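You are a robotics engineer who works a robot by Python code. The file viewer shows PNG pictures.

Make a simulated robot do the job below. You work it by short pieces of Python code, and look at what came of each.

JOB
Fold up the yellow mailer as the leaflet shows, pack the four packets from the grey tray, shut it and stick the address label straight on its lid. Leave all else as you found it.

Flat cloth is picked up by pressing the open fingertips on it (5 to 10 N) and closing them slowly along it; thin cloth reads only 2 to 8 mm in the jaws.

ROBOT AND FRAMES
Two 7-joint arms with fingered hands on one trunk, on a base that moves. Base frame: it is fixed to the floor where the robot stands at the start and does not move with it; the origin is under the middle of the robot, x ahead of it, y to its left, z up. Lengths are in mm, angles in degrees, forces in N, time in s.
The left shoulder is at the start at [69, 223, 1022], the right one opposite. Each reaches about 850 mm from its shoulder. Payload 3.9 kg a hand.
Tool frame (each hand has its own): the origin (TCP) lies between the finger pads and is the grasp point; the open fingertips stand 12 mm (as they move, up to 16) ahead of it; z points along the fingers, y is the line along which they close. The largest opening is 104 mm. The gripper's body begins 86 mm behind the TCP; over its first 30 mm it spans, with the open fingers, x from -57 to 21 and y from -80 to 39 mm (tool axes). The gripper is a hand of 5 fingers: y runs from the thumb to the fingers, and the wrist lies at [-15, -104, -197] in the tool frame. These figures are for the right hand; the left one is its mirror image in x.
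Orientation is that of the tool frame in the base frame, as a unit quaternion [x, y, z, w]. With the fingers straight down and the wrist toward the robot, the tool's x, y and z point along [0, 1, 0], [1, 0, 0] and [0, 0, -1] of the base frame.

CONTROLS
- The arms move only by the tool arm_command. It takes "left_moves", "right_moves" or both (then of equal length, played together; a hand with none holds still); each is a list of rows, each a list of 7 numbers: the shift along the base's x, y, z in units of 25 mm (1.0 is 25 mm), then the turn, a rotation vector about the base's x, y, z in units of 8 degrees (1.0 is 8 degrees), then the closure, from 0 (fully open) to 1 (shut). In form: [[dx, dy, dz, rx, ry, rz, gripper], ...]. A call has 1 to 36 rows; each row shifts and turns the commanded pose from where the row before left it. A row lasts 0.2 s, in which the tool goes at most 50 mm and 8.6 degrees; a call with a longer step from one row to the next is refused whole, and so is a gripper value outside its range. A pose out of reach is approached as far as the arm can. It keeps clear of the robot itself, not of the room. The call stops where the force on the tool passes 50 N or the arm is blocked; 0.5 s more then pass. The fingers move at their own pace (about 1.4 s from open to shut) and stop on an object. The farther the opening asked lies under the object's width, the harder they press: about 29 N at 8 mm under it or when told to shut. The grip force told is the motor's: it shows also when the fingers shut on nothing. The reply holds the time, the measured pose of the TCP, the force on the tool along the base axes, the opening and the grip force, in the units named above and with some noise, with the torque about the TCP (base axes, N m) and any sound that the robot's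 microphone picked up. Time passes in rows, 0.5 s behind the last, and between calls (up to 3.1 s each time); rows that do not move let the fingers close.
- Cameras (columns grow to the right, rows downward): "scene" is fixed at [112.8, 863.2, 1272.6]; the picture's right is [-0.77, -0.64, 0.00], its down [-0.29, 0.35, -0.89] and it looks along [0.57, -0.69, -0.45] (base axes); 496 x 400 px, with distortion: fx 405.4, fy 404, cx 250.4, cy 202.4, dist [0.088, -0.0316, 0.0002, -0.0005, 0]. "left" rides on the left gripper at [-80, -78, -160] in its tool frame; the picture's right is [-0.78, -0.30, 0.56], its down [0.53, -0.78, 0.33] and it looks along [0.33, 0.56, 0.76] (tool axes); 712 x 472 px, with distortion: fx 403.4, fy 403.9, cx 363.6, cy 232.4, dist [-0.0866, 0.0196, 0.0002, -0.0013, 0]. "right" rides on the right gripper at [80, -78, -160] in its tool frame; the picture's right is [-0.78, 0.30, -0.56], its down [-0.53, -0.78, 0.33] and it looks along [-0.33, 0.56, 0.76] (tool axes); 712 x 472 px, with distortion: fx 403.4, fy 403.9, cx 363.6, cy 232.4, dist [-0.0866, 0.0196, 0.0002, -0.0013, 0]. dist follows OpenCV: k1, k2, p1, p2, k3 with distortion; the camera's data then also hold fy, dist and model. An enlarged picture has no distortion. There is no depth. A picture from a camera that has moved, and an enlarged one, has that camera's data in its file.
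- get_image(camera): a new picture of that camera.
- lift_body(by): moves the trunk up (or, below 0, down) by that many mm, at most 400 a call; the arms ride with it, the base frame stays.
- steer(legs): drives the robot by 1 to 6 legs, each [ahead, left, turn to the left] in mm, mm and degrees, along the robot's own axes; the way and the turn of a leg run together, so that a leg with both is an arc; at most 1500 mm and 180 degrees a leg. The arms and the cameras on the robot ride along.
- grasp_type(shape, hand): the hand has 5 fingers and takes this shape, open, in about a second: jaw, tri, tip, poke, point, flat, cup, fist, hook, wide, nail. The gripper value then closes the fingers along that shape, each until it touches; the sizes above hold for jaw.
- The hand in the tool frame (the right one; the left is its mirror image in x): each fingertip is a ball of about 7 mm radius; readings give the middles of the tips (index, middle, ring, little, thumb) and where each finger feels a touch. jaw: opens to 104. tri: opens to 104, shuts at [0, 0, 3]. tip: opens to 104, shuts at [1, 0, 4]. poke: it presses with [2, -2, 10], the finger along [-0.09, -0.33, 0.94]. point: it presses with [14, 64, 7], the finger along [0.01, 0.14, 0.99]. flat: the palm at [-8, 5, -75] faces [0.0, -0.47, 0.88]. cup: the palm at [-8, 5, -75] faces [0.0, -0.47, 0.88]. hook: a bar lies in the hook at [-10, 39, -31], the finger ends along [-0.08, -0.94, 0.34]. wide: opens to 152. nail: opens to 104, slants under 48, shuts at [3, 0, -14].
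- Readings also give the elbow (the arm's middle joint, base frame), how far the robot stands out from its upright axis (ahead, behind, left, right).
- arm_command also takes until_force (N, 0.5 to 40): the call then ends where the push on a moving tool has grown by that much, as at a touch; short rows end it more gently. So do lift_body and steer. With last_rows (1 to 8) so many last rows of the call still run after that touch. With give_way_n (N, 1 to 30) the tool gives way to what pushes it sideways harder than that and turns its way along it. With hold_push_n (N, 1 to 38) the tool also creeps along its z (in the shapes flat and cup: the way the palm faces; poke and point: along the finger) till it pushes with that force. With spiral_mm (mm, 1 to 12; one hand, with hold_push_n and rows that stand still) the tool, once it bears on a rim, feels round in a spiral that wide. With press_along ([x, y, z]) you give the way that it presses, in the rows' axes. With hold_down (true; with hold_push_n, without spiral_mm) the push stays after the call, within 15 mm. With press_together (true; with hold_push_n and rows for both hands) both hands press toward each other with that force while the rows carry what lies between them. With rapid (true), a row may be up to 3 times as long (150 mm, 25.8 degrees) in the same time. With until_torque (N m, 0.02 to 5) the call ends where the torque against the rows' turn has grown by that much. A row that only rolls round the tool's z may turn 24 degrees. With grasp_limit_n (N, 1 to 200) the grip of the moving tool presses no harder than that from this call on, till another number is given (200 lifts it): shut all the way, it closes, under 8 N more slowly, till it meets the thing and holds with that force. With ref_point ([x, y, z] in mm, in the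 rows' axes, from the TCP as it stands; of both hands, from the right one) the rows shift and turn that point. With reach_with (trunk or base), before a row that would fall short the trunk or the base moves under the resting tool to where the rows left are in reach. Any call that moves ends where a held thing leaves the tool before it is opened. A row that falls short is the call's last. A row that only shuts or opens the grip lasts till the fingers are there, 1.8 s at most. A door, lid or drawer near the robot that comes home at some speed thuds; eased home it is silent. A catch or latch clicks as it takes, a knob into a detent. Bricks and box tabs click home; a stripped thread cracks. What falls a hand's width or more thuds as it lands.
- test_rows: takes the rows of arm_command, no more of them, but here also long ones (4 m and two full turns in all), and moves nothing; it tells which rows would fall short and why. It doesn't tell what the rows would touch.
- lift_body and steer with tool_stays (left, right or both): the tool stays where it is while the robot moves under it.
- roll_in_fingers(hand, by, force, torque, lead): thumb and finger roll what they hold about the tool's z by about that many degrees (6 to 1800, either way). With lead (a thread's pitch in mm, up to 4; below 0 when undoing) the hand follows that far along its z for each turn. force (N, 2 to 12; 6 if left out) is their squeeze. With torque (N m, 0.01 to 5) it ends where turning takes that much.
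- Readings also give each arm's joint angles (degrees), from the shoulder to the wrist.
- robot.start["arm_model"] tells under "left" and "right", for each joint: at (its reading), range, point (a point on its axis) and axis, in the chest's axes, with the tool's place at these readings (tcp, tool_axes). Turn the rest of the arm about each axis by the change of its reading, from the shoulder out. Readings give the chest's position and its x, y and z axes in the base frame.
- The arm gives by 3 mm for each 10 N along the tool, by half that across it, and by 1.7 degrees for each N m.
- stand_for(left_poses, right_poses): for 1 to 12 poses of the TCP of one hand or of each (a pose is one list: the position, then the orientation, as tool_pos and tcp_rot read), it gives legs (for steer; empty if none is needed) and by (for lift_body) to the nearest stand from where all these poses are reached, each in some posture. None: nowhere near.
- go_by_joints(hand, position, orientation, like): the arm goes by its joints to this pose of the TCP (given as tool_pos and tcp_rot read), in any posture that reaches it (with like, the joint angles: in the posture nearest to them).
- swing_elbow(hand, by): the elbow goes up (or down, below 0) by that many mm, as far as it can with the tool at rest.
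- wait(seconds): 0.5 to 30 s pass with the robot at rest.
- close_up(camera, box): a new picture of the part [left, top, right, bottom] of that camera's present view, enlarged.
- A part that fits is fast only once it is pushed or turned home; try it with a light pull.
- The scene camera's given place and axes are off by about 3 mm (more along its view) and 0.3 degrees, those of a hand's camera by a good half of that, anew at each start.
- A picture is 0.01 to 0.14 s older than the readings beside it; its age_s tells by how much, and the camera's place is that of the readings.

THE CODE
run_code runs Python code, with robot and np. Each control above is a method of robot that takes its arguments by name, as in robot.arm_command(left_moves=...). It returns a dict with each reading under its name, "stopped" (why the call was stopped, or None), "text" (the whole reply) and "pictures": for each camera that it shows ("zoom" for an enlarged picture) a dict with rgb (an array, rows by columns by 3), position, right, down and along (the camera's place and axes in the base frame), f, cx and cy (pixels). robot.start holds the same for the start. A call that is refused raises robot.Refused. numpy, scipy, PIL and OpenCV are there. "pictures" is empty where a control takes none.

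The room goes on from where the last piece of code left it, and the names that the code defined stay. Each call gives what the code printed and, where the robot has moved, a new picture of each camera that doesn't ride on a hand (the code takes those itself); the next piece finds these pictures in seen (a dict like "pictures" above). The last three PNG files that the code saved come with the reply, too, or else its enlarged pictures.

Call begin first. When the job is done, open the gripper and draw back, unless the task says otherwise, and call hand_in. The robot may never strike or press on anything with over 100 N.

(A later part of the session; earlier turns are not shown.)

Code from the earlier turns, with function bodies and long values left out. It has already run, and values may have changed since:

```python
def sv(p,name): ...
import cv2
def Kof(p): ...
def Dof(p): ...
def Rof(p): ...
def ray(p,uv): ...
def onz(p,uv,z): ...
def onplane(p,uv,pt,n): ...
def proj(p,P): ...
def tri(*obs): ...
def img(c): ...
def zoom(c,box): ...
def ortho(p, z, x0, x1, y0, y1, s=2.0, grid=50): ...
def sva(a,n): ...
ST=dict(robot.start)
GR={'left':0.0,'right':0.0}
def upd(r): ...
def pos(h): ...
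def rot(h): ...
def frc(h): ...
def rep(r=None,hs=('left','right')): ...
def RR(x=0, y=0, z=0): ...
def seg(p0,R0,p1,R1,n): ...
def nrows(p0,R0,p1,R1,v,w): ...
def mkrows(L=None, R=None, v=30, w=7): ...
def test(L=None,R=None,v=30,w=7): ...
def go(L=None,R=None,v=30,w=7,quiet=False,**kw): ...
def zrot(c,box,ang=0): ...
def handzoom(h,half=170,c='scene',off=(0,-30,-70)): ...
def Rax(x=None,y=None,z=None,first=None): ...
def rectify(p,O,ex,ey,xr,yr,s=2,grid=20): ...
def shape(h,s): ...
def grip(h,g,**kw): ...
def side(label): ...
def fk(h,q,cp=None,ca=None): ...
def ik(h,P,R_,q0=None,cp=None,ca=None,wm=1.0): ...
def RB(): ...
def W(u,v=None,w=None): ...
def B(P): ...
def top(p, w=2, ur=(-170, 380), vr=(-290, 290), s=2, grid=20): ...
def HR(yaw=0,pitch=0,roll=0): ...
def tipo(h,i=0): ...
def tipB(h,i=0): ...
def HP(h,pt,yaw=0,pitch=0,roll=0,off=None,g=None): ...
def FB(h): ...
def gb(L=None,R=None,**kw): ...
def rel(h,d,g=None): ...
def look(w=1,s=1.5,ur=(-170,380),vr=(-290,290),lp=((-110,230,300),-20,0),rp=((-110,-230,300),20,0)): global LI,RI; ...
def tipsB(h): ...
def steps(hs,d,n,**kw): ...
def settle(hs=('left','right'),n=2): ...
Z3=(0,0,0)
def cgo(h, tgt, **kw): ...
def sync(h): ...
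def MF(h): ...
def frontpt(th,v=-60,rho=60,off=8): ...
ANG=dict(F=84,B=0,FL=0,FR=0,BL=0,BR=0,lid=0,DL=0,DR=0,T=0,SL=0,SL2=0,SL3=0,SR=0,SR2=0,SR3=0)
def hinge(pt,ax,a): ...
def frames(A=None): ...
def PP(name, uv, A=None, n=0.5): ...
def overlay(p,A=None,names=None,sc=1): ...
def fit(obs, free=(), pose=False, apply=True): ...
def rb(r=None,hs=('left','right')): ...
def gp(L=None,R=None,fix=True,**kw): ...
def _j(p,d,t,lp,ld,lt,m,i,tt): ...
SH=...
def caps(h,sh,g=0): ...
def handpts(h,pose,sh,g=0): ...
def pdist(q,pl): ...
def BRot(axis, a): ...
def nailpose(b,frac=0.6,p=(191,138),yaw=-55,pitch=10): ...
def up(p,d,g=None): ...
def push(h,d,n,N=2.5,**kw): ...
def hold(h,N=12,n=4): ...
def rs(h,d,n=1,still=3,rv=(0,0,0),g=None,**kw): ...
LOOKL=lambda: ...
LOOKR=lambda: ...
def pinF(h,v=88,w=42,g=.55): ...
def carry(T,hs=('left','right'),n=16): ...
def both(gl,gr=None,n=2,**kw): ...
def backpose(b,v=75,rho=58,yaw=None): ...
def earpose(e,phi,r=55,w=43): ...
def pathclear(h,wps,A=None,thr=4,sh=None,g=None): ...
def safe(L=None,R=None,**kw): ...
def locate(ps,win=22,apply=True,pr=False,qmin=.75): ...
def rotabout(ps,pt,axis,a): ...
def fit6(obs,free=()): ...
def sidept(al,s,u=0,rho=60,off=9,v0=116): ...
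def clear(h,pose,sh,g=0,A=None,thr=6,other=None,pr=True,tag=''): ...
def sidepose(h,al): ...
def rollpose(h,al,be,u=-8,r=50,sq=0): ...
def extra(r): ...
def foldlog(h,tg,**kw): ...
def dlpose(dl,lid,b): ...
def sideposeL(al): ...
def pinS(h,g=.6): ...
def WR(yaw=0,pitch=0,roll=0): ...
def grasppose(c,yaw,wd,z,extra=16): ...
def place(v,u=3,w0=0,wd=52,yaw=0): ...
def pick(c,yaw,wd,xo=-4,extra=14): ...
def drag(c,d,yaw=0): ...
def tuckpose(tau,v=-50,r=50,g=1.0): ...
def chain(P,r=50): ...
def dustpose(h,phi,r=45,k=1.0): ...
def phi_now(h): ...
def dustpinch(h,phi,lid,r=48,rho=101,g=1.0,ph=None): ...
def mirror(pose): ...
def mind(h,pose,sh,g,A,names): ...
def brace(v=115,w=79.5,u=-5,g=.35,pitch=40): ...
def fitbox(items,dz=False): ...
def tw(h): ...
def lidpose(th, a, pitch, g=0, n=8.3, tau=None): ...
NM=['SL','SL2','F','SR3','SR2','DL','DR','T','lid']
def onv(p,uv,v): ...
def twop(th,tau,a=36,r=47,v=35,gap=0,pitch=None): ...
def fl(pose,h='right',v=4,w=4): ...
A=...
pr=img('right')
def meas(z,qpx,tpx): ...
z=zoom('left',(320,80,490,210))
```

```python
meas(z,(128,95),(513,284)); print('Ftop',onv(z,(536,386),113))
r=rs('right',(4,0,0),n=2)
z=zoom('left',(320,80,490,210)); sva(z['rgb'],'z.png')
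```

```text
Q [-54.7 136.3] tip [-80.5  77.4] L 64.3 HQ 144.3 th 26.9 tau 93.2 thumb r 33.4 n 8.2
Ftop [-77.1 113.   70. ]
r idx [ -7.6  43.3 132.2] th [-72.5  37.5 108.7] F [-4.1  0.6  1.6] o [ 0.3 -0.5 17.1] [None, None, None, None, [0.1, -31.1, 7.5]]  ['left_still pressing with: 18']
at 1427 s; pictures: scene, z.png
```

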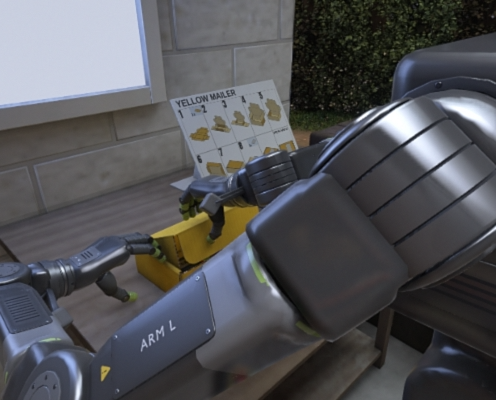

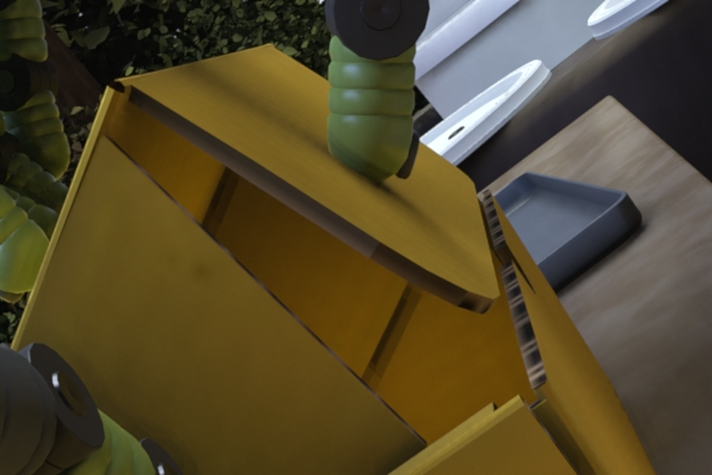

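```python
meas(z,(121,88),(488,305)); print('Ftop in/out',onv(z,(533,389),113),onv(z,(545,381),113),'R end',onv(z,(478,194),-113),onv(z,(486,190),-113),'tip outer L',onv(z,(495,298),80),'tip outer R',onv(z,(477,186),-80))
```

```text
Q [-54.1 137.7] tip [-75.1  77.1] L 64.1 HQ 144.4 th 27.5 tau 98.4 thumb r 33.5 n 7.9
Ftop in/out [-76.2 113.   69.9] [-78.1 113.   69.9] R end [ -73.7 -113.    69.3] [ -76.1 -113.    68.8] tip outer L [-76.6  80.   77.4] tip outer R [-76.4 -80.   75. ]
at 1427 s; pictures: none, as the robot has not moved
```

```python
def aboutth(dp,d=(0,0,0),h='right'):
    c=W(tipB(h,4)); Rw=RB()*RR(y=-dp)*RB().inv()
    return (c+Rw.apply(pos(h)-c)+RB().apply(d),Rw*rot(h),GR[h])
def rs_th(dp,d,n=3):
    t=aboutth(dp,d); dd=RB().inv().apply(t[0]-pos('right')); return rs('right',dd,n=n,rv=(0,-dp,0))
r=rs_th(-5,(1.5,0,0))
r=rs('right',(0,0,-4),n=2)
z=zoom('left',(320,80,490,210)); sva(z['rgb'],'z.png')
```

```text
r idx [ -2.6  42.3 126.8] th [-69.2  36.3 108.8] F [-3.8  0.7  1.8] o [-0.1 -0.1 17.4] [None, None, None, None, [0.3, -29.5, 5.8]]  ['left_still pressing with: 18']
r idx [ -3.6  44.4 123.5] th [-70.2  38.4 105.5] F [-3.5  0.7  2. ] o [ 0.5 -1.4 18.1] [None, None, None, None, [0.4, -29.7, 5.6]]  ['left_still pressing with: 18']
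at 1431 s; pictures: scene, z.png
```

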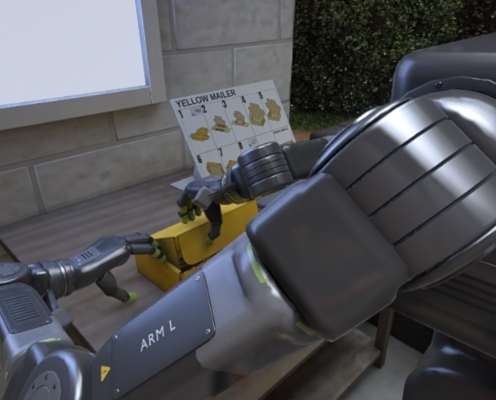

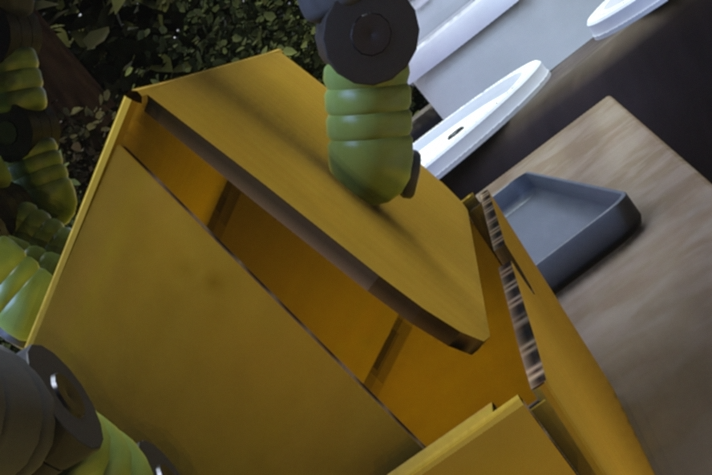

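```python
meas(z,(136,97),(479,346))
r=rs('right',(-1.5,0,-5),n=3)
r=rs('right',(-2.5,0,-6),n=3)
z=zoom('left',(320,80,490,210)); sva(z['rgb'],'z.png'); pr=img('right'); sv(pr,'r.png')
```

```text
Q [-55.1 135.3] tip [-70.2  72.5] L 64.6 HQ 144.2 th 26.5 tau 103.0 thumb r 32.5 n 7.7
r idx [ -5.5  43.2 117.5] th [-72.1  37.2  99.5] F [-3.8  0.6  1.8] o [ 0.4 -0.5 18. ] [None, None, None, None, [-0.2, -30.0, 5.9]]  ['left_still pressing with: 18']
r idx [ -7.7  43.8 110.7] th [-74.2  38.   92.4] F [-3.   0.1  2.1] o [ 0.1 -0.3 17.5] [None, [-13.8, 32.3, 12.0], None, None, [0.5, -29.6, 5.4]]  ['left_still pressing with: 18']
at 1434 s; pictures: scene, z.png, r.png
```

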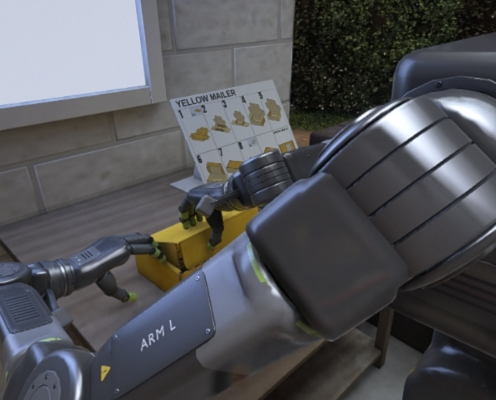

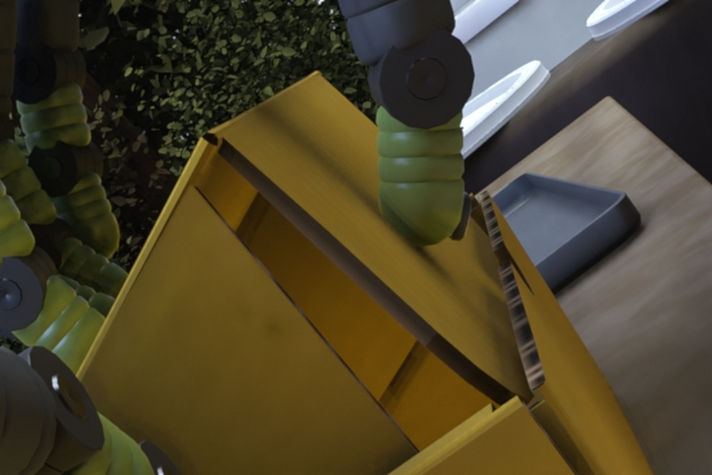

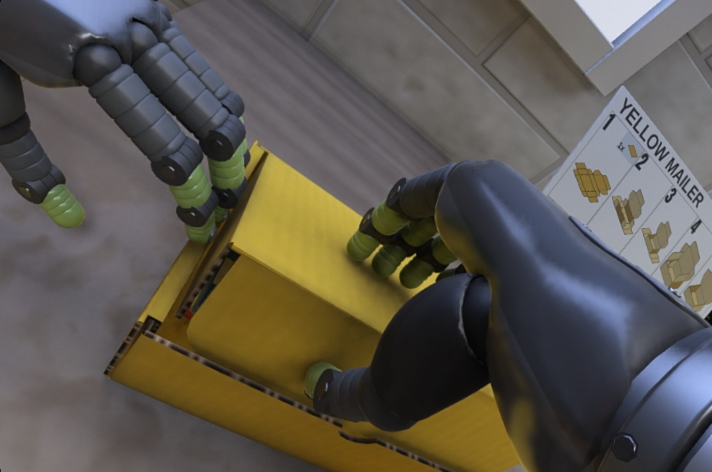

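```python
r=rs('right',(-3.5,0,-6),n=3)
g0=GR['right']; dy=RB().inv().apply(rot('right').apply([0,-52*(g0-.2),0]))
r=rs('right',dy+np.array([-2,0,-1]),n=6,g=.2)
z=zoom('left',(320,80,490,210)); sva(z['rgb'],'z.png'); pr=img('right'); sv(pr,'r.png')
```

```text
r idx [-11.1  41.7 106.6] th [-77.6  35.9  88.2] F [-0.2 -0.1  2.8] o [-0.9 -1.  17.6] [[5.3, 30.8, 8.9], [-11.4, 35.0, 11.8], None, None, [-0.4, -28.6, 5.5]]  ['left_still pressing with: 18']
r idx [-10.4  43.2 105.7] th [-106.    37.5   76.6] F [0.4 0.5 1.9] o [-0.9 -0.9 17.6] [[6.0, 45.2, 7.5], [-12.8, 48.2, 10.5], None, None, None]  ['left_still pressing with: 18']
at 1437 s; pictures: scene, z.png, r.png
```

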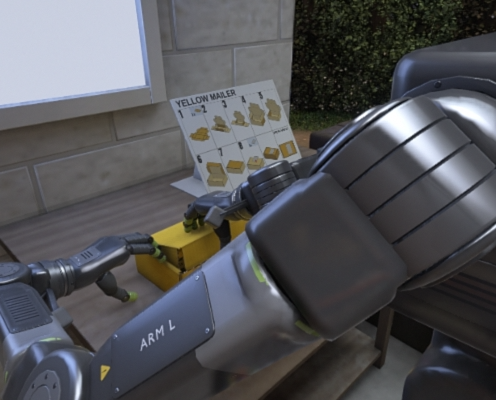

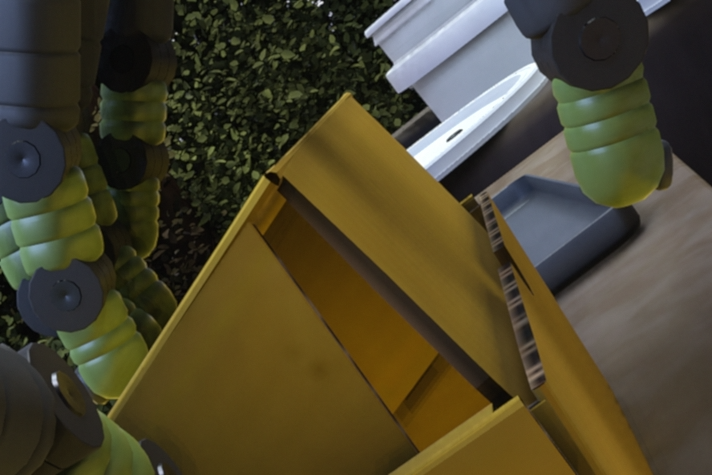

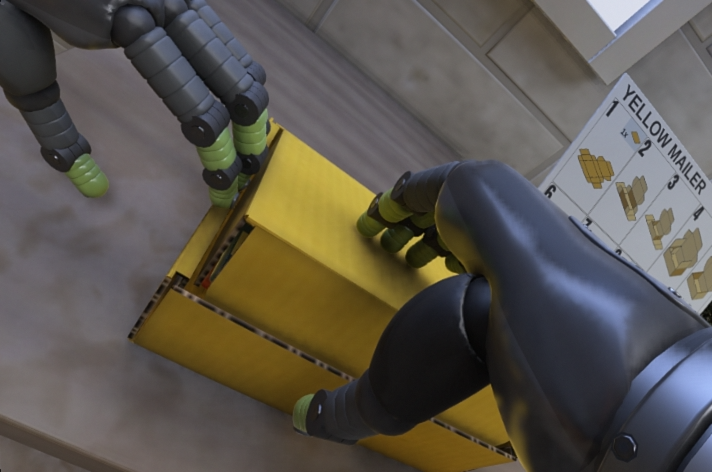

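```python
for d in ((-5,-6,-6),(-5,-6,-7),(-4,-6,-6)):
    r=rs('right',d,n=4,still=2)
    if r['stopped'] or abs(MF('right')[2])>12: break
z=zoom('left',(320,110,490,240)); sva(z['rgb'],'z.png'); pr=img('right'); sv(pr,'r.png')
```

```text
r idx [-17.3  36.8  97.6] th [-112.2   31.5   71. ] F [0.5 0.3 2.5] o [-1.3 -1.1 18.1] [[5.8, 45.9, 9.7], [-12.0, 48.7, 11.3], None, None, None]  ['left_still pressing with: 18']
r idx [-23.4  30.8  90.7] th [-117.    24.7   62.9] F [0.6 0.4 2.3] o [-0.5 -0.8 18.1] [None, [-11.7, 50.8, 12.3], None, None, None]  ['left_still pressing with: 18']
r idx [-26.4  25.3  85.9] th [-120.1   19.5   58.1] F [0.7 0.6 1.5] o [-0.7 -0.9 18.4] [None, [-10.4, 48.8, 13.1], None, None, None]  ['left_still pressing with: 18']
at 1442 s; pictures: scene, z.png, r.png
```

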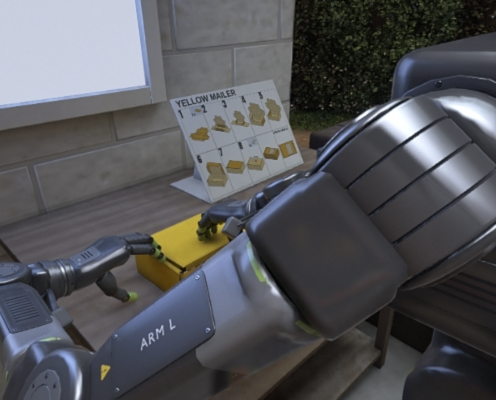

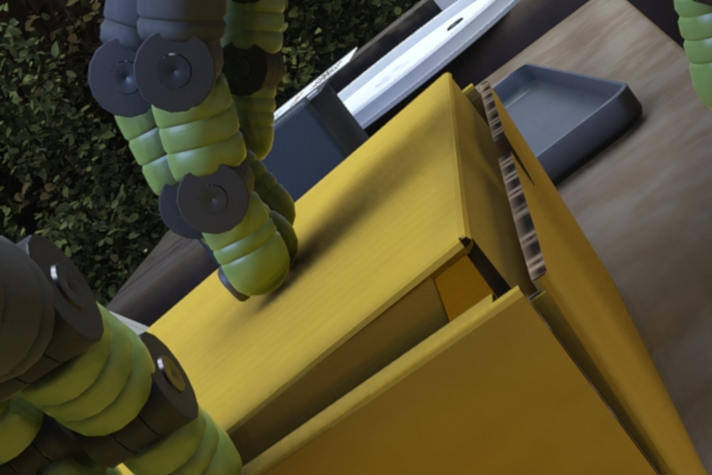

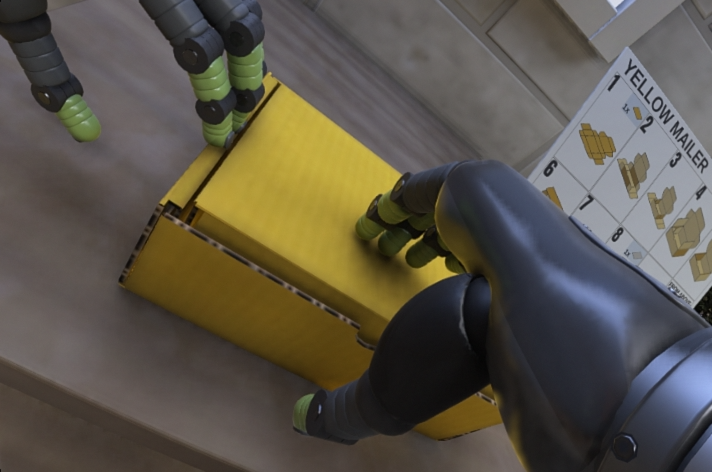

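```python
for d in ((-2,-3,-3),(-1,-2,-3),(0,0,-2),(0,0,-2),(0,0,-2)):
    r=rs('right',d,n=2,still=2)
    if r['stopped'] or abs(MF('right')[2])>7: break
z=zoom('left',(320,110,490,240)); sva(z['rgb'],'z.png'); pr=img('right'); sv(pr,'r.png')
```

```text
r idx [-29.2  22.4  82.7] th [-122.8   16.3   54.9] F [-0.4  0.4  1.5] o [ 0.5 -1.5 18.1] [None, [-11.0, 49.9, 12.4], None, None, None]  ['left_still pressing with: 18']
r idx [-29.5  21.2  79.9] th [-123.1   15.1   51.9] F [0.4 0.7 2. ] o [ 0.3 -1.  17.3] [None, [-11.3, 50.9, 12.3], None, None, None]  ['left_still pressing with: 18']
r idx [-29.8  20.   77.9] th [-123.4   13.9   50.1] F [0.5 0.7 0.9] o [ 0.4 -0.4 17.7] [None, [-10.8, 49.3, 11.6], None, None, None]  ['left_still pressing with: 18']
r idx [-29.8  20.2  77. ] th [-123.4   14.1   49. ] F [-0.5  0.4  3. ] o [-0.1 -0.6 17.6] [None, [-10.9, 50.0, 11.7], None, None, None]  ['left_still pressing with: 18']
r idx [-29.8  20.3  76.2] th [-123.3   14.3   47.8] F [-0.9  0.4  5. ] o [ 0.2 -0.8 18.4] [None, [-10.5, 50.0, 11.3], None, None, None]  ['left_still pressing with: 18']
at 1448 s; pictures: scene, z.png, r.png
```

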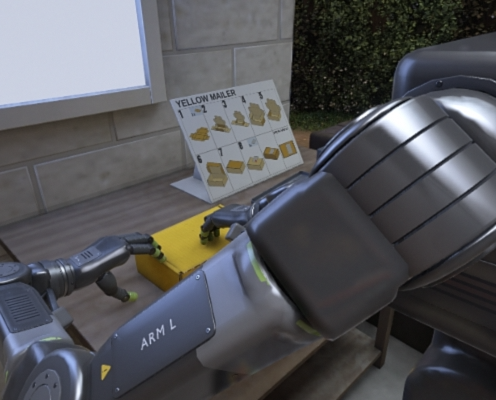

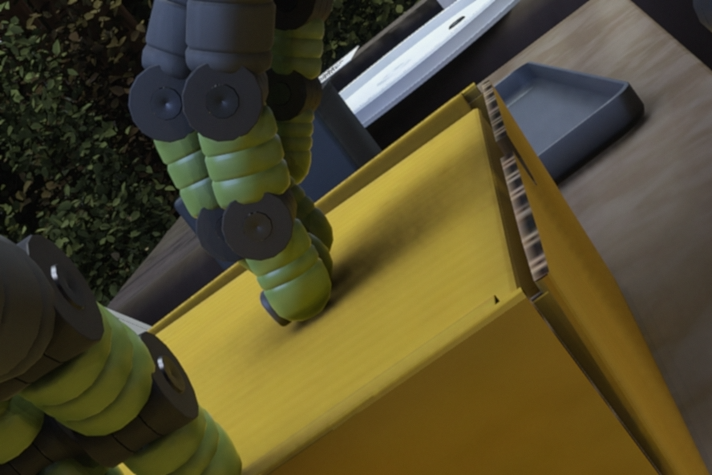

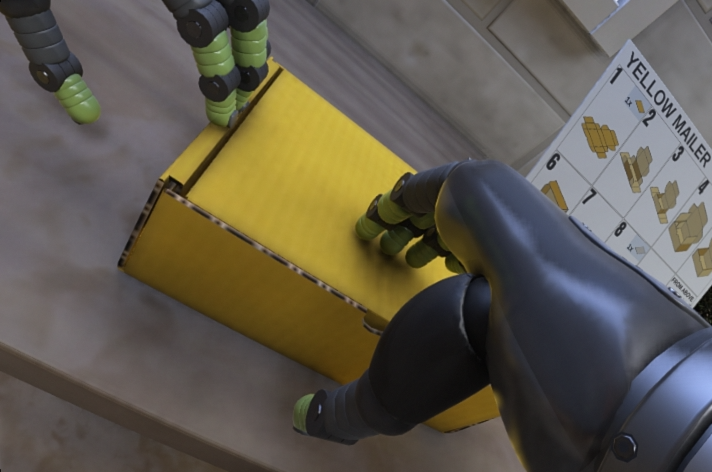

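```python
robot.wait(seconds=3)
for d in ((0,0,3),(0,0,3),(0,0,4),(0,0,8)):
    r=rs('right',d,n=3,still=3)
z=zoom('left',(320,110,490,240)); sva(z['rgb'],'z0.png')
robot.wait(seconds=10)
z=zoom('left',(320,110,490,240)); sva(z['rgb'],'z.png'); pr=img('right'); sv(pr,'r.png')
```

```text
r idx [-28.9  20.6  75.9] th [-122.6   14.7   47.9] F [ 0.4 -0.3  2.6] o [-1.4 -0.3 17.9] [None, [-10.9, 50.5, 12.1], None, None, None]  ['left_still pressing with: 18']
r idx [-29.2  21.1  78.5] th [-122.8   15.    50.8] F [0.1 0.1 0.2] o [-0.5 -1.2 18.2] None  ['left_still pressing with: 18']
r idx [-29.2  19.7  82.3] th [-122.9   13.6   54.6] F [ 0.2 -0.  -0. ] o [-1.   0.5 17.7] None  ['left_still pressing with: 18']
r idx [-30.9  20.2  91.1] th [-124.6   14.1   63.4] F [-0.5 -0.  -0.2] o [-0.2 -0.1 17.7] None  ['left_still pressing with: 18']
at 1466 s; pictures: scene, z0.png, z.png, r.png
```

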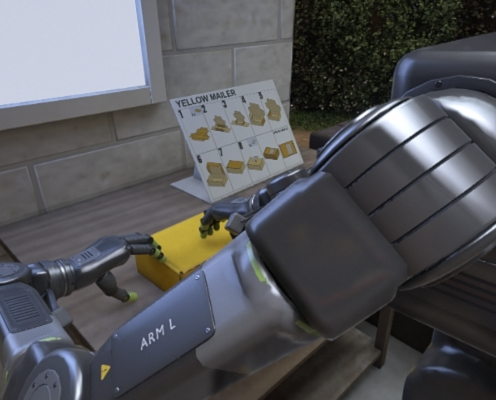

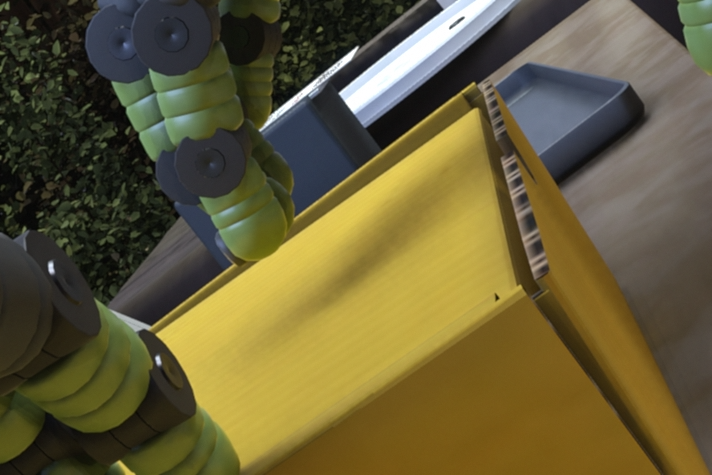

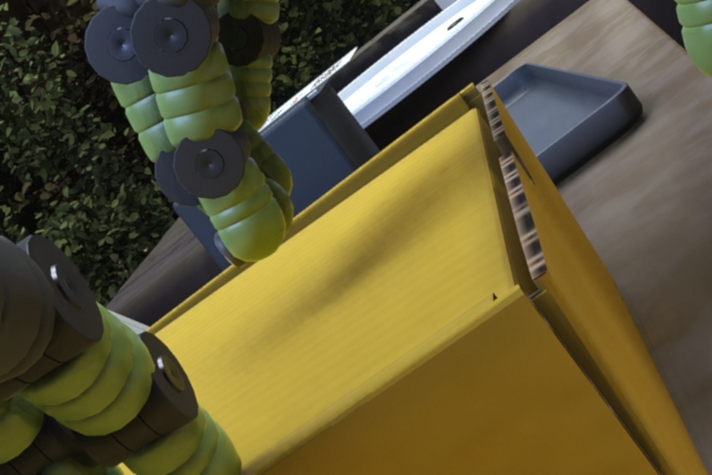

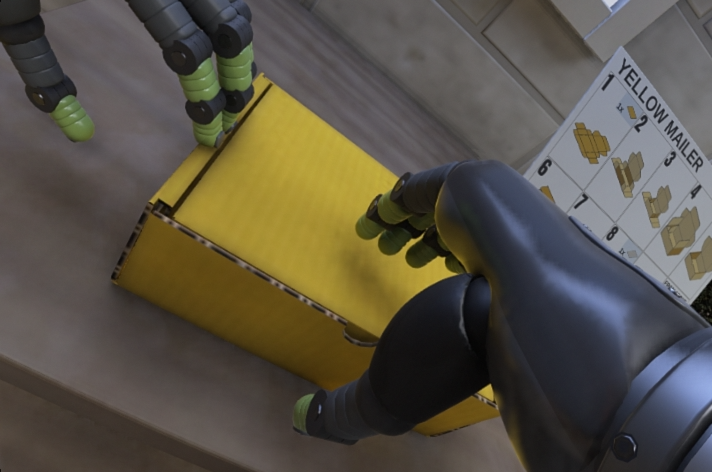

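```python
ANG.update(lid=91.5,T=88,B=90,F=88,DL=90,DR=90)
r=gb(L=rel('left',(0,4,22)))
if r['stopped']: r=gb(L=rel('left',(0,4,22)))
safe(L=rel('left',(-10,40,45),.35))
v1=HP('right',(20,-150,170),-10,15,0,off=Z3,g=0)
safe(R=[rel('right',(0,0,50)),v1])
pr=img('right'); sv(pr,'r.png'); pl=img('left'); sva(overlay(pl,None,['lid','F','SL','SR2']),'l.png')
```

```text
left idx [-22.8 119.5  85.3] th [-17.1 182.6  33.4] F [ 0.4 -0.6  0.3] w 63.0 q [39, 33, -30, 62, 120, -83, -92]
  left idx [-33.1 159.7 130.3] th [-27.5 223.   78.6] F [-0.7  0.1  0.7] w 67.2 q [39, 39, -27, 68, 123, -86, -87]
  right idx [  75.8 -153.4  179.9] th [ -34.1 -140.4  153.7] F [-0.4  0.3 -0.6] w 99.0 q [67, 38, -73, 118, 21, -92, 80]
at 1474 s; pictures: scene, r.png, l.png
```

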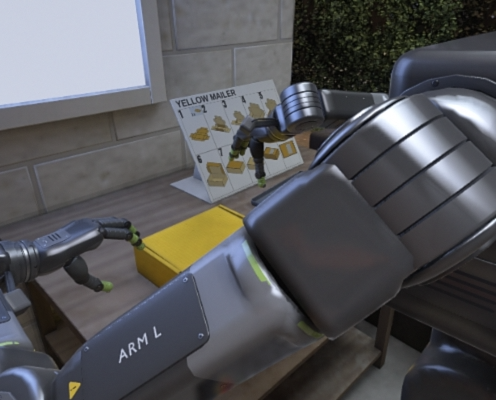

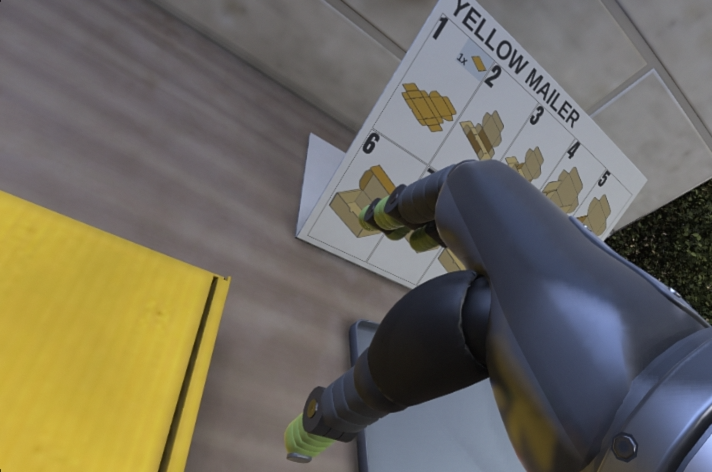

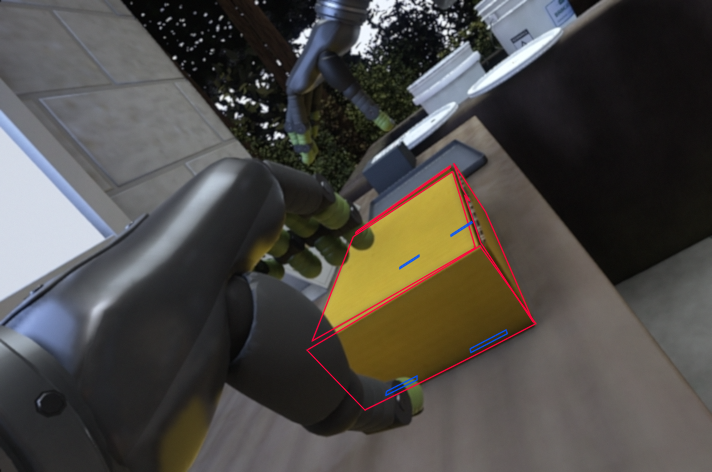

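```python
safe(L=[HP('left',(-60,190,170),-60,30,0,off=Z3,g=.35),HP('left',(-50,170,190),-25,30,0,off=Z3,g=.35)])
safe(R=HP('right',(-30,-170,190),0,28,0,off=Z3,g=0))
print(ST['robot x, y, heading'],ST['stands out'],ST['left_elbow'],ST['right_elbow'])
r=upd(robot.steer(legs=[[-15,-300,0]])); print(r['stopped'],ST['robot x, y, heading'],pos('right'),pos('left'))
pr=img('right'); sv(pr,'r.png'); pl=img('left'); sv(pl,'l.png')
```

```text
left idx [-19.9 149.8 207.6] th [-81.9 185.2 167.5] F [-0.1 -0.3  0.5] w 67.2 q [17, 53, -20, 134, 32, -50, 28]
  right idx [  21.7 -163.9  213.2] th [ -80.8 -169.7  162.3] F [ 0.8 -0.4  0. ] w 99.0 q [62, 51, -76, 135, 6, -85, 81]
[145.5, 401.6, -4.3] [532.0, 380.0, 561.0, 535.0] [272.9, 875.7, 972.7] [327.6, -79.9, 1053.2]
None [112.8, 101.7, -4.1] [565.7 -89.3 953. ] [575.  251.5 953.2]
at 1481 s; pictures: scene, r.png, l.png
```

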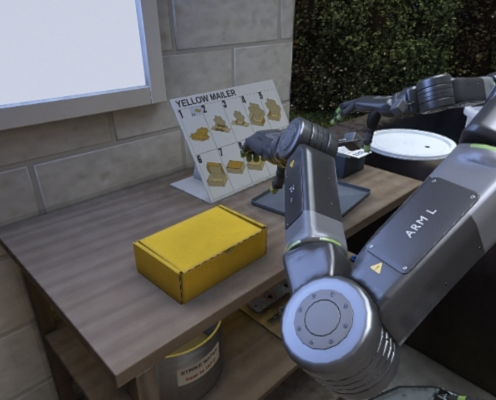

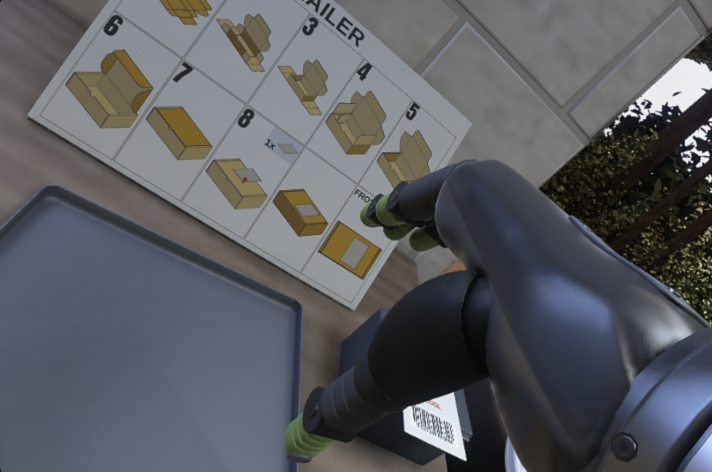

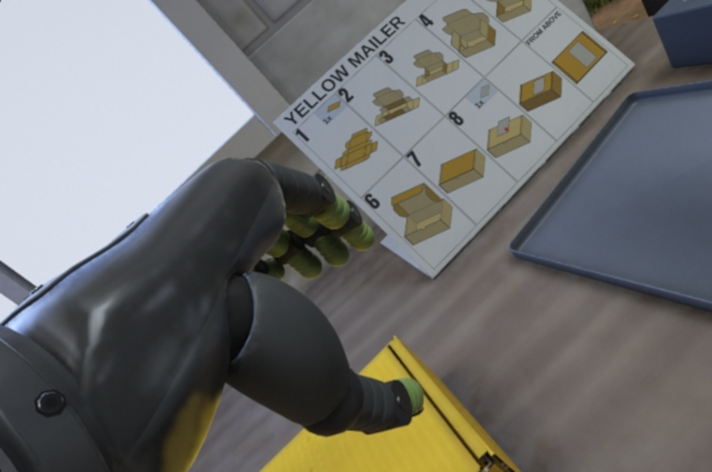

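```python
z=zoom('right',(255,165,405,300)); sva(z['rgb'],'z.png')
z2=zoom('right',(190,110,340,245)); sva(z2['rgb'],'z2.png')
z3=zoom('scene',(300,110,480,230)); sva(z3['rgb'],'z3.png')
```

```text
at 1481 s; pictures: z.png, z2.png, z3.png
```

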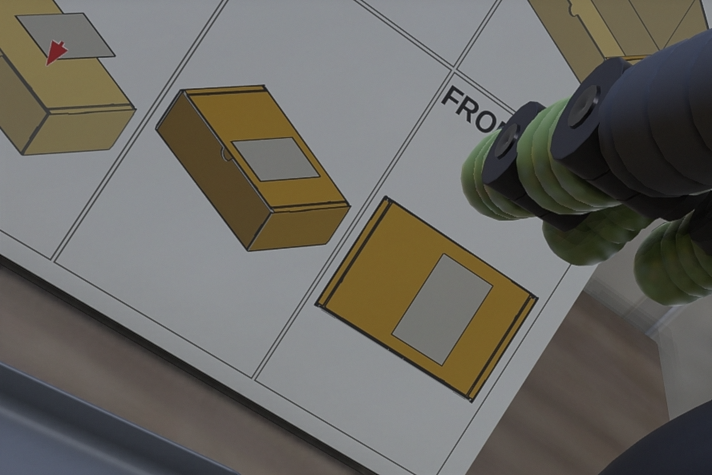

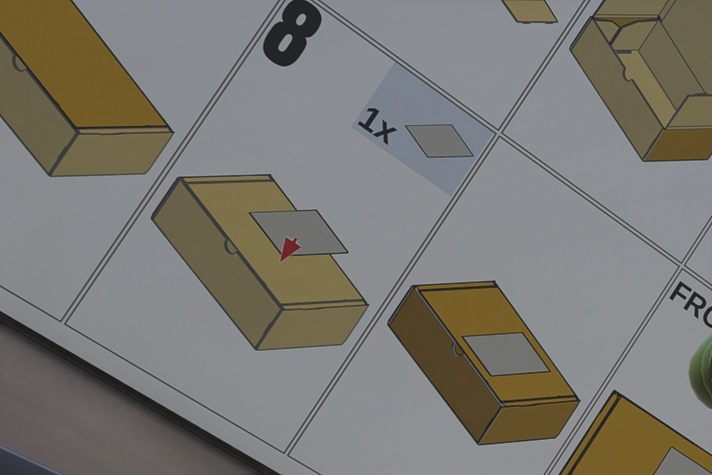

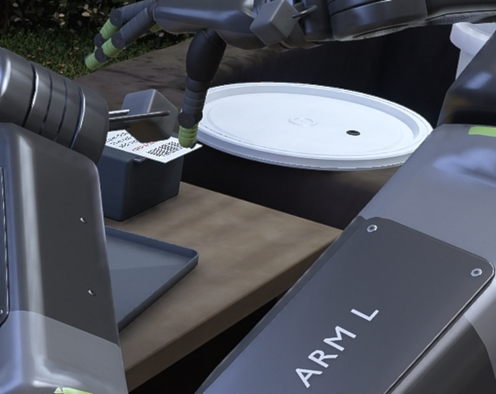

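```python
Hh=cv2.getPerspectiveTransform(np.float32([(386,196),(538,298),(472,402),(315,304)]),np.float32([(75.3,117.3),(75.3,-117.3),(-75.3,-117.3),(-75.3,117.3)]))
lc=cv2.perspectiveTransform(np.float32([[(444,253),(493,286),(442,366),(392,334)]]),Hh)[0]; print(lc.round(1),lc.mean(0))
prA=img('right')
tg=(np.array([610,-330,950.]),WR(-4,12,0),0)
test(R=[tg])
```

```text
[[ 57.3  17.9]
 [ 56.9 -58.3]
 [-57.8 -58.6]
 [-57.2  17.5]] [ -0.2 -20.4]
every row is in reach
right fingertips at the last pose, as now bent (base frame): [[666.0, -329.0, 958.0], [667.0, -346.0, 958.0], [666.0, -363.0, 961.0], [658.0, -377.0, 980.0], [552.0, -327.0, 936.0]]
at 1481 s; pictures: scene
```

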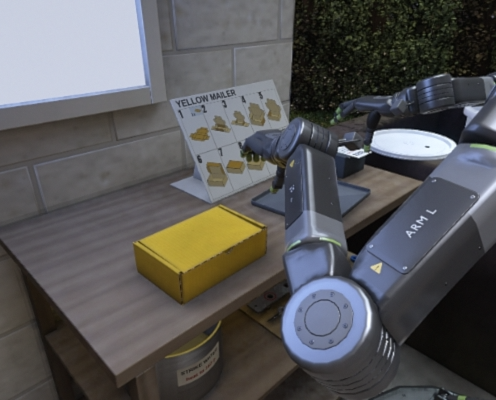

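```python
tl=(np.array([560,150,940.]),WR(-55,35,0),.35)
safe(L=tl)
pl=img('left'); sv(pl,'l.png'); ps=img('scene'); z3=zoom('scene',(300,60,496,260)); sva(z3['rgb'],'z3.png')
```

```text
left idx [ -51.3 -262.5  197.2] th [ -90.2 -207.1  151.1] F [ 0.8 -0.2  0. ] w 67.2 q [30, 51, -39, 124, 56, -33, 2]
at 1484 s; pictures: scene, l.png, z3.png
```

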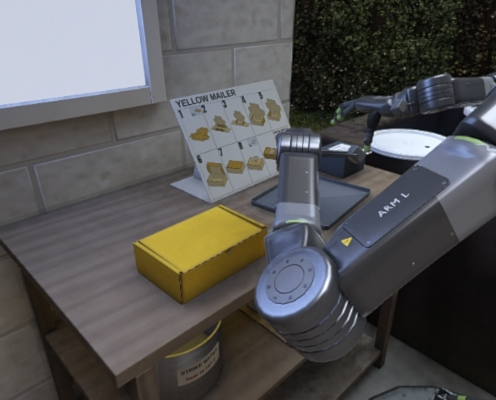

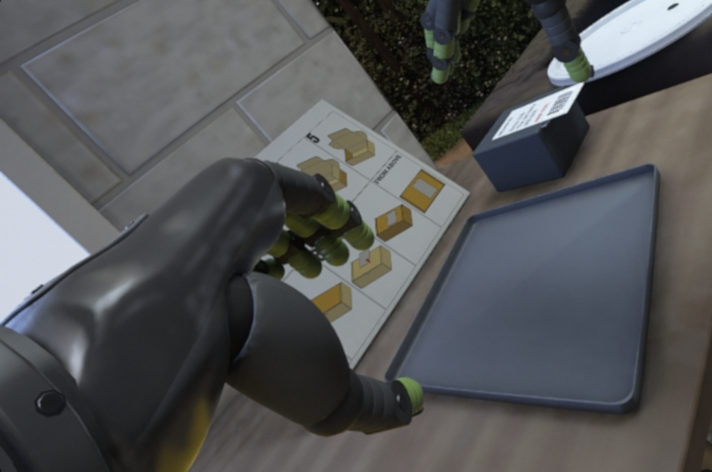

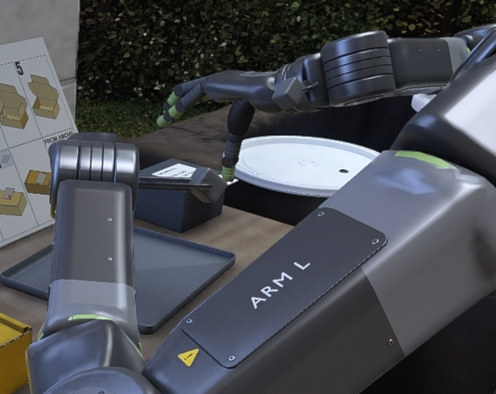

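```python
zl=zoom('left',(460,60,610,200)); sva(zl['rgb'],'zl.png'); zr=zoom('right',(330,300,500,472)); sva(zr['rgb'],'zr.png')
try: print('disc hole',tri([(pl,(673,6)),(z3,(344,171))]))
except Exception as e: print(e); print(tri((pl,(673,6)),(z3,(344,171))))
```

```text
setting an array element with a sequence. The requested array has an inhomogeneous shape after 3 dimensions. The detected shape was (1, 1, 2) + inhomogeneous part.
(array([ 516. , -591.6,  792.3]), [2.2, 2.2])
at 1484 s; pictures: zl.png, zr.png
```

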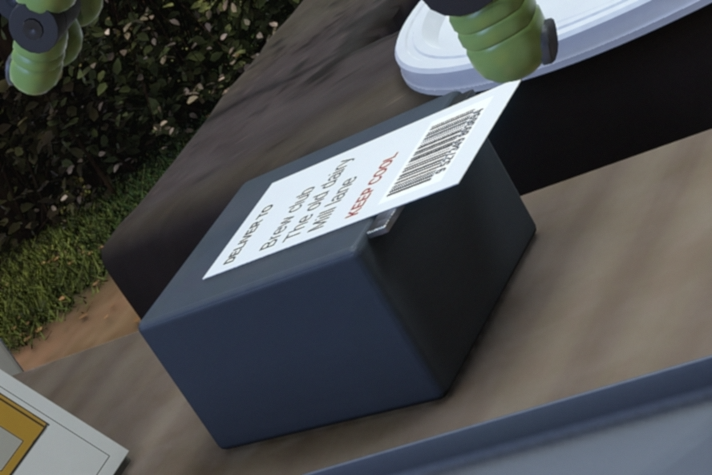

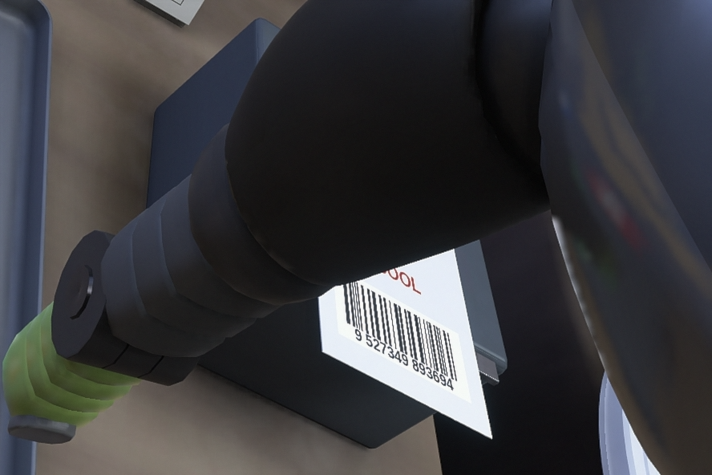

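```python
cL=tri((zl,(458,183)),(zr,(323,351))); cR=tri((zl,(520,81)),(zr,(492,438))); print(cL,cR,np.linalg.norm(cL[0]-cR[0]))
gp(R=(np.array([600,-400,935.]),WR(-10,15,0),0))
pr=img('right'); sv(pr,'r.png'); zt=(cL[0][2]+cR[0][2])/2
sva(ortho(pr,zt,560,800,-380,-180,3,20),'o.png'); print(ST['right_elbow'])
```

```text
(array([ 601.1, -239.3,  833.8]), [0.6, 0.6]) (array([ 596.2, -320.7,  830. ]), [0.9, 0.9]) 81.6269535593097
  right idx [  76.3 -773.7  185.2] th [ -35.9 -770.9  157.7] F [ 0.4 -0.7  0.3] w 99.0 q [63, 82, -69, 102, 52, -38, 43]
[151.8, -448.9, 1139.5]
at 1488 s; pictures: scene, r.png, o.png
```

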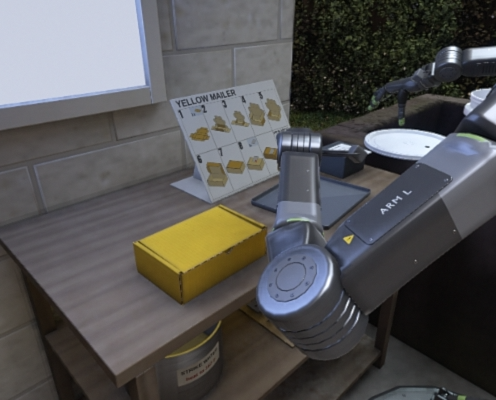

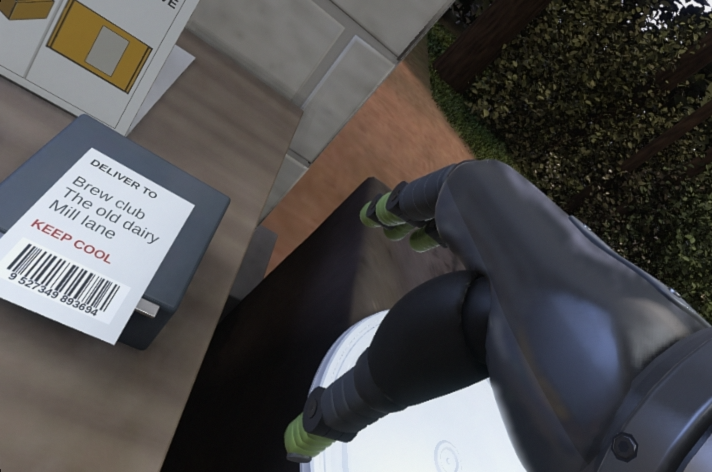

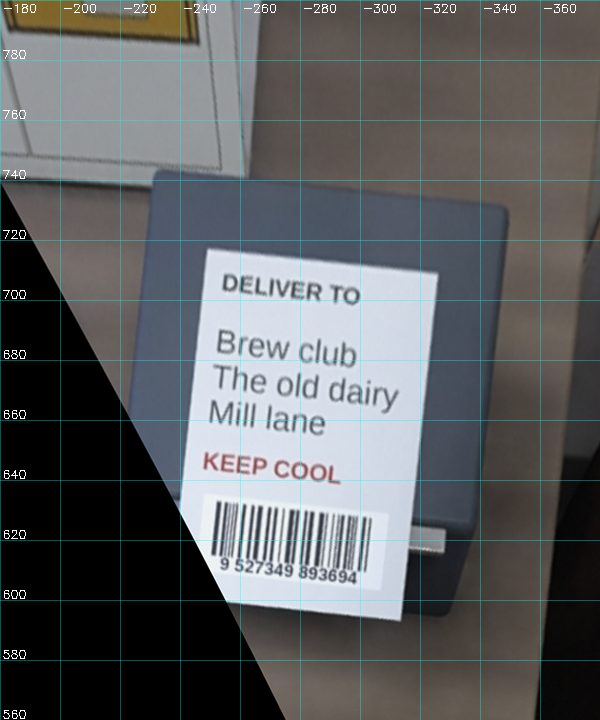

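```python
zp=zoom('right',(0,130,230,360)); sva(zp['rgb'],'zp.png')
def corners(p,thr=None,seed=None):
    im=p['rgb'].astype(float); g=im.min(axis=2); thr=thr or 150
    m=(g>thr).astype('u1'); m=cv2.morphologyEx(m,cv2.MORPH_CLOSE,np.ones((3,3),'u1'))
    cs,_=cv2.findContours(m,cv2.RETR_EXTERNAL,cv2.CHAIN_APPROX_NONE)
    c=max(cs,key=cv2.contourArea) if seed is None else [c for c in cs if cv2.pointPolygonTest(c,seed,False)>=0][0]
    h=cv2.convexHull(c); e=.01
    while True:
        a=cv2.approxPolyDP(h,e*cv2.arcLength(h,True),True)
        if len(a)<=4: break
        e+=.005
    return a.reshape(-1,2)
print(corners(zp))
for nme,a,b in (('FL',(203,278),(92,148)),('FR',(271,183),(194,205)),('NR',(520,81),(114,344))):
    print(nme,tri((zl,a),(pr,b)))
print('NR3',tri((zl,(520,81)),(pr,(114,344)),(zr,(492,438))),tri((pr,(114,344)),(zr,(492,438))))
print(SH['tri'][1]); print(SH['jaw'][1])
```

```text
[[214  41]
 [429 158]
 [261 435]
 [  0 340]]
FL (array([ 714. , -250.5,  834.9]), [0.2, 0.2])
FR (array([ 706.2, -325.4,  834.8]), [0.3, 0.3])
NR (array([ 593.9, -313.4,  832.7]), [0.7, 0.7])
NR3 (array([ 593.2, -313.8,  833.4]), [1.5, 0.5, 1.4]) (array([ 591.9, -313.5,  834.9]), [0.3, 0.3])
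[[(-5, 30, -33), (-6, 18, -10), (-6, 5, 3.5)], [(11, 34, -32), (11, 19, -8), (11, 5, 4.5)], [(26, 25, -38), (25, 0, -37), (25, -7, -55)], [(40, 14, -47), (38, -4, -48), (37, -8, -62)], [(0, -33, -50), (0, -16, -19), (0, -7, 3)]]
[[(-5, 30, -33), (-6, 18, -10), (-6, 5, 3.5)], [(11, 34, -32), (11, 19, -8), (11, 5, 4.5)], [(28, 30, -35), (28, 17, -13), (28, 6, -0.5)], [(43, 18, -47), (43, 13, -25), (43, 7, -12)], [(0, -33, -50), (0, -16, -19), (0, -7, 3)]]
at 1488 s; pictures: zp.png
```

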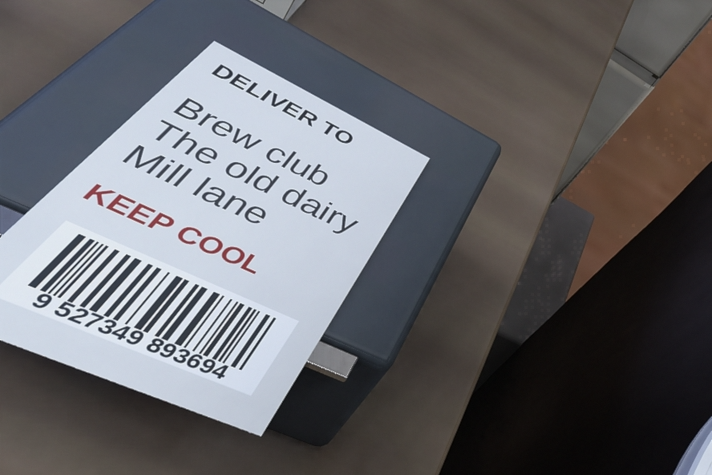

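```python
LE=np.array([596.4,-275.8,834.6]); LA=-5.9; Ld=RR(z=LA).apply([1,0,0])
def lpose(inn=13,dz=0,pitch=75,g=.6):
    R_=WR(LA,pitch,0); return (LE+Ld*inn+[0,0,dz]-R_.apply([0,-.5,3.5]),R_,g)
print('table edge pts',[onz(pl,uv,761).round() for uv in ((711,330),(700,410),(690,470))], onz(pr,(165,465),761),onz(pr,(230,290),761))
for pitch in (65,70,75,80):
    p=lpose(pitch=pitch); q,e,mg=ik('right',p[0],p[1],[20,20,-20,120,0,20,60]); print(pitch,q.round(),round(e,1),round(mg),fk('right',q)[2] if False else '')
    clear('right',p,'tri',.6,thr=30)
pre=lpose(-45,25,70); w1=(np.array([540,-330,915.]),WR(-8,45,0),.6)
test(R=[w1,pre,lpose(-30,0),lpose(),lpose(-20,30)])
```

```text
table edge pts [array([477.,  25., 761.]), array([481.,  83., 761.]), array([483., 120., 761.])] [ 553.1 -374.7  761. ] [ 697.  -388.3  761. ]
65 [ -5.  12.  10.  95. -18.  14.  32.] 0.0 35 
 right tri | table:wrist 17, disp:th2 15
70 [ -3.  10.  12.  91. -15.  22.  27.] 0.0 33 
 right tri | table:wrist 3, disp:th2 13
75 [ -2.   9.  13.  86. -11.  31.  23.] 0.0 32 
 right tri | table:wrist -11, disp:th2 11
80 [-1. 11. 10. 81. -3. 39. 15.] 0.0 34 
 right tri | table:wrist -27, disp:th2 8
every row is in reach
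right fingertips at the last pose, as now bent (base frame): [[590.0, -270.0, 921.0], [590.0, -287.0, 922.0], [585.0, -303.0, 924.0], [564.0, -317.0, 926.0], [558.0, -272.0, 809.0]]
at 1488 s; pictures: scene
```

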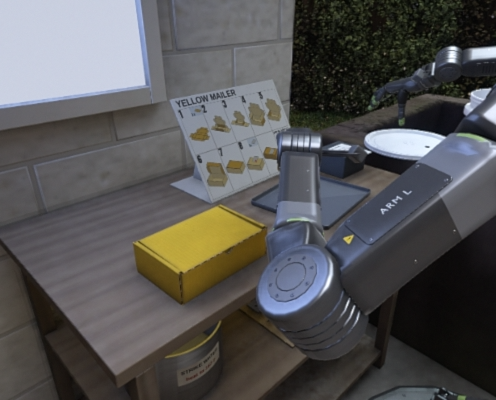

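```python
shape('right','tri')
safe(L=(np.array([570,40,915.]),WR(-75,40,0),.35))
pre=lpose(-30,12,68)
safe(R=[w1,lpose(-55,40,62),pre])
pl=img('left'); sv(pl,'l.png'); pr=img('right'); sv(pr,'r.png'); print(ST['right_elbow'])
```

```text
left idx [ -45.7 -373.7  175.6] th [ -61.8 -312.5  123.7] F [-0.4 -0.5  0.7] w 67.2 q [43, 35, -53, 104, 92, -30, -40]
  right idx [ -13.6 -644.9  109.7] th [ -35.5 -651.6   58. ] F [-0.   0.4 -0.5] w 41.1 q [38, 66, -90, 103, -76, -76, 140]
[185.0, -417.1, 1033.3]
at 1499 s; pictures: scene, l.png, r.png
```

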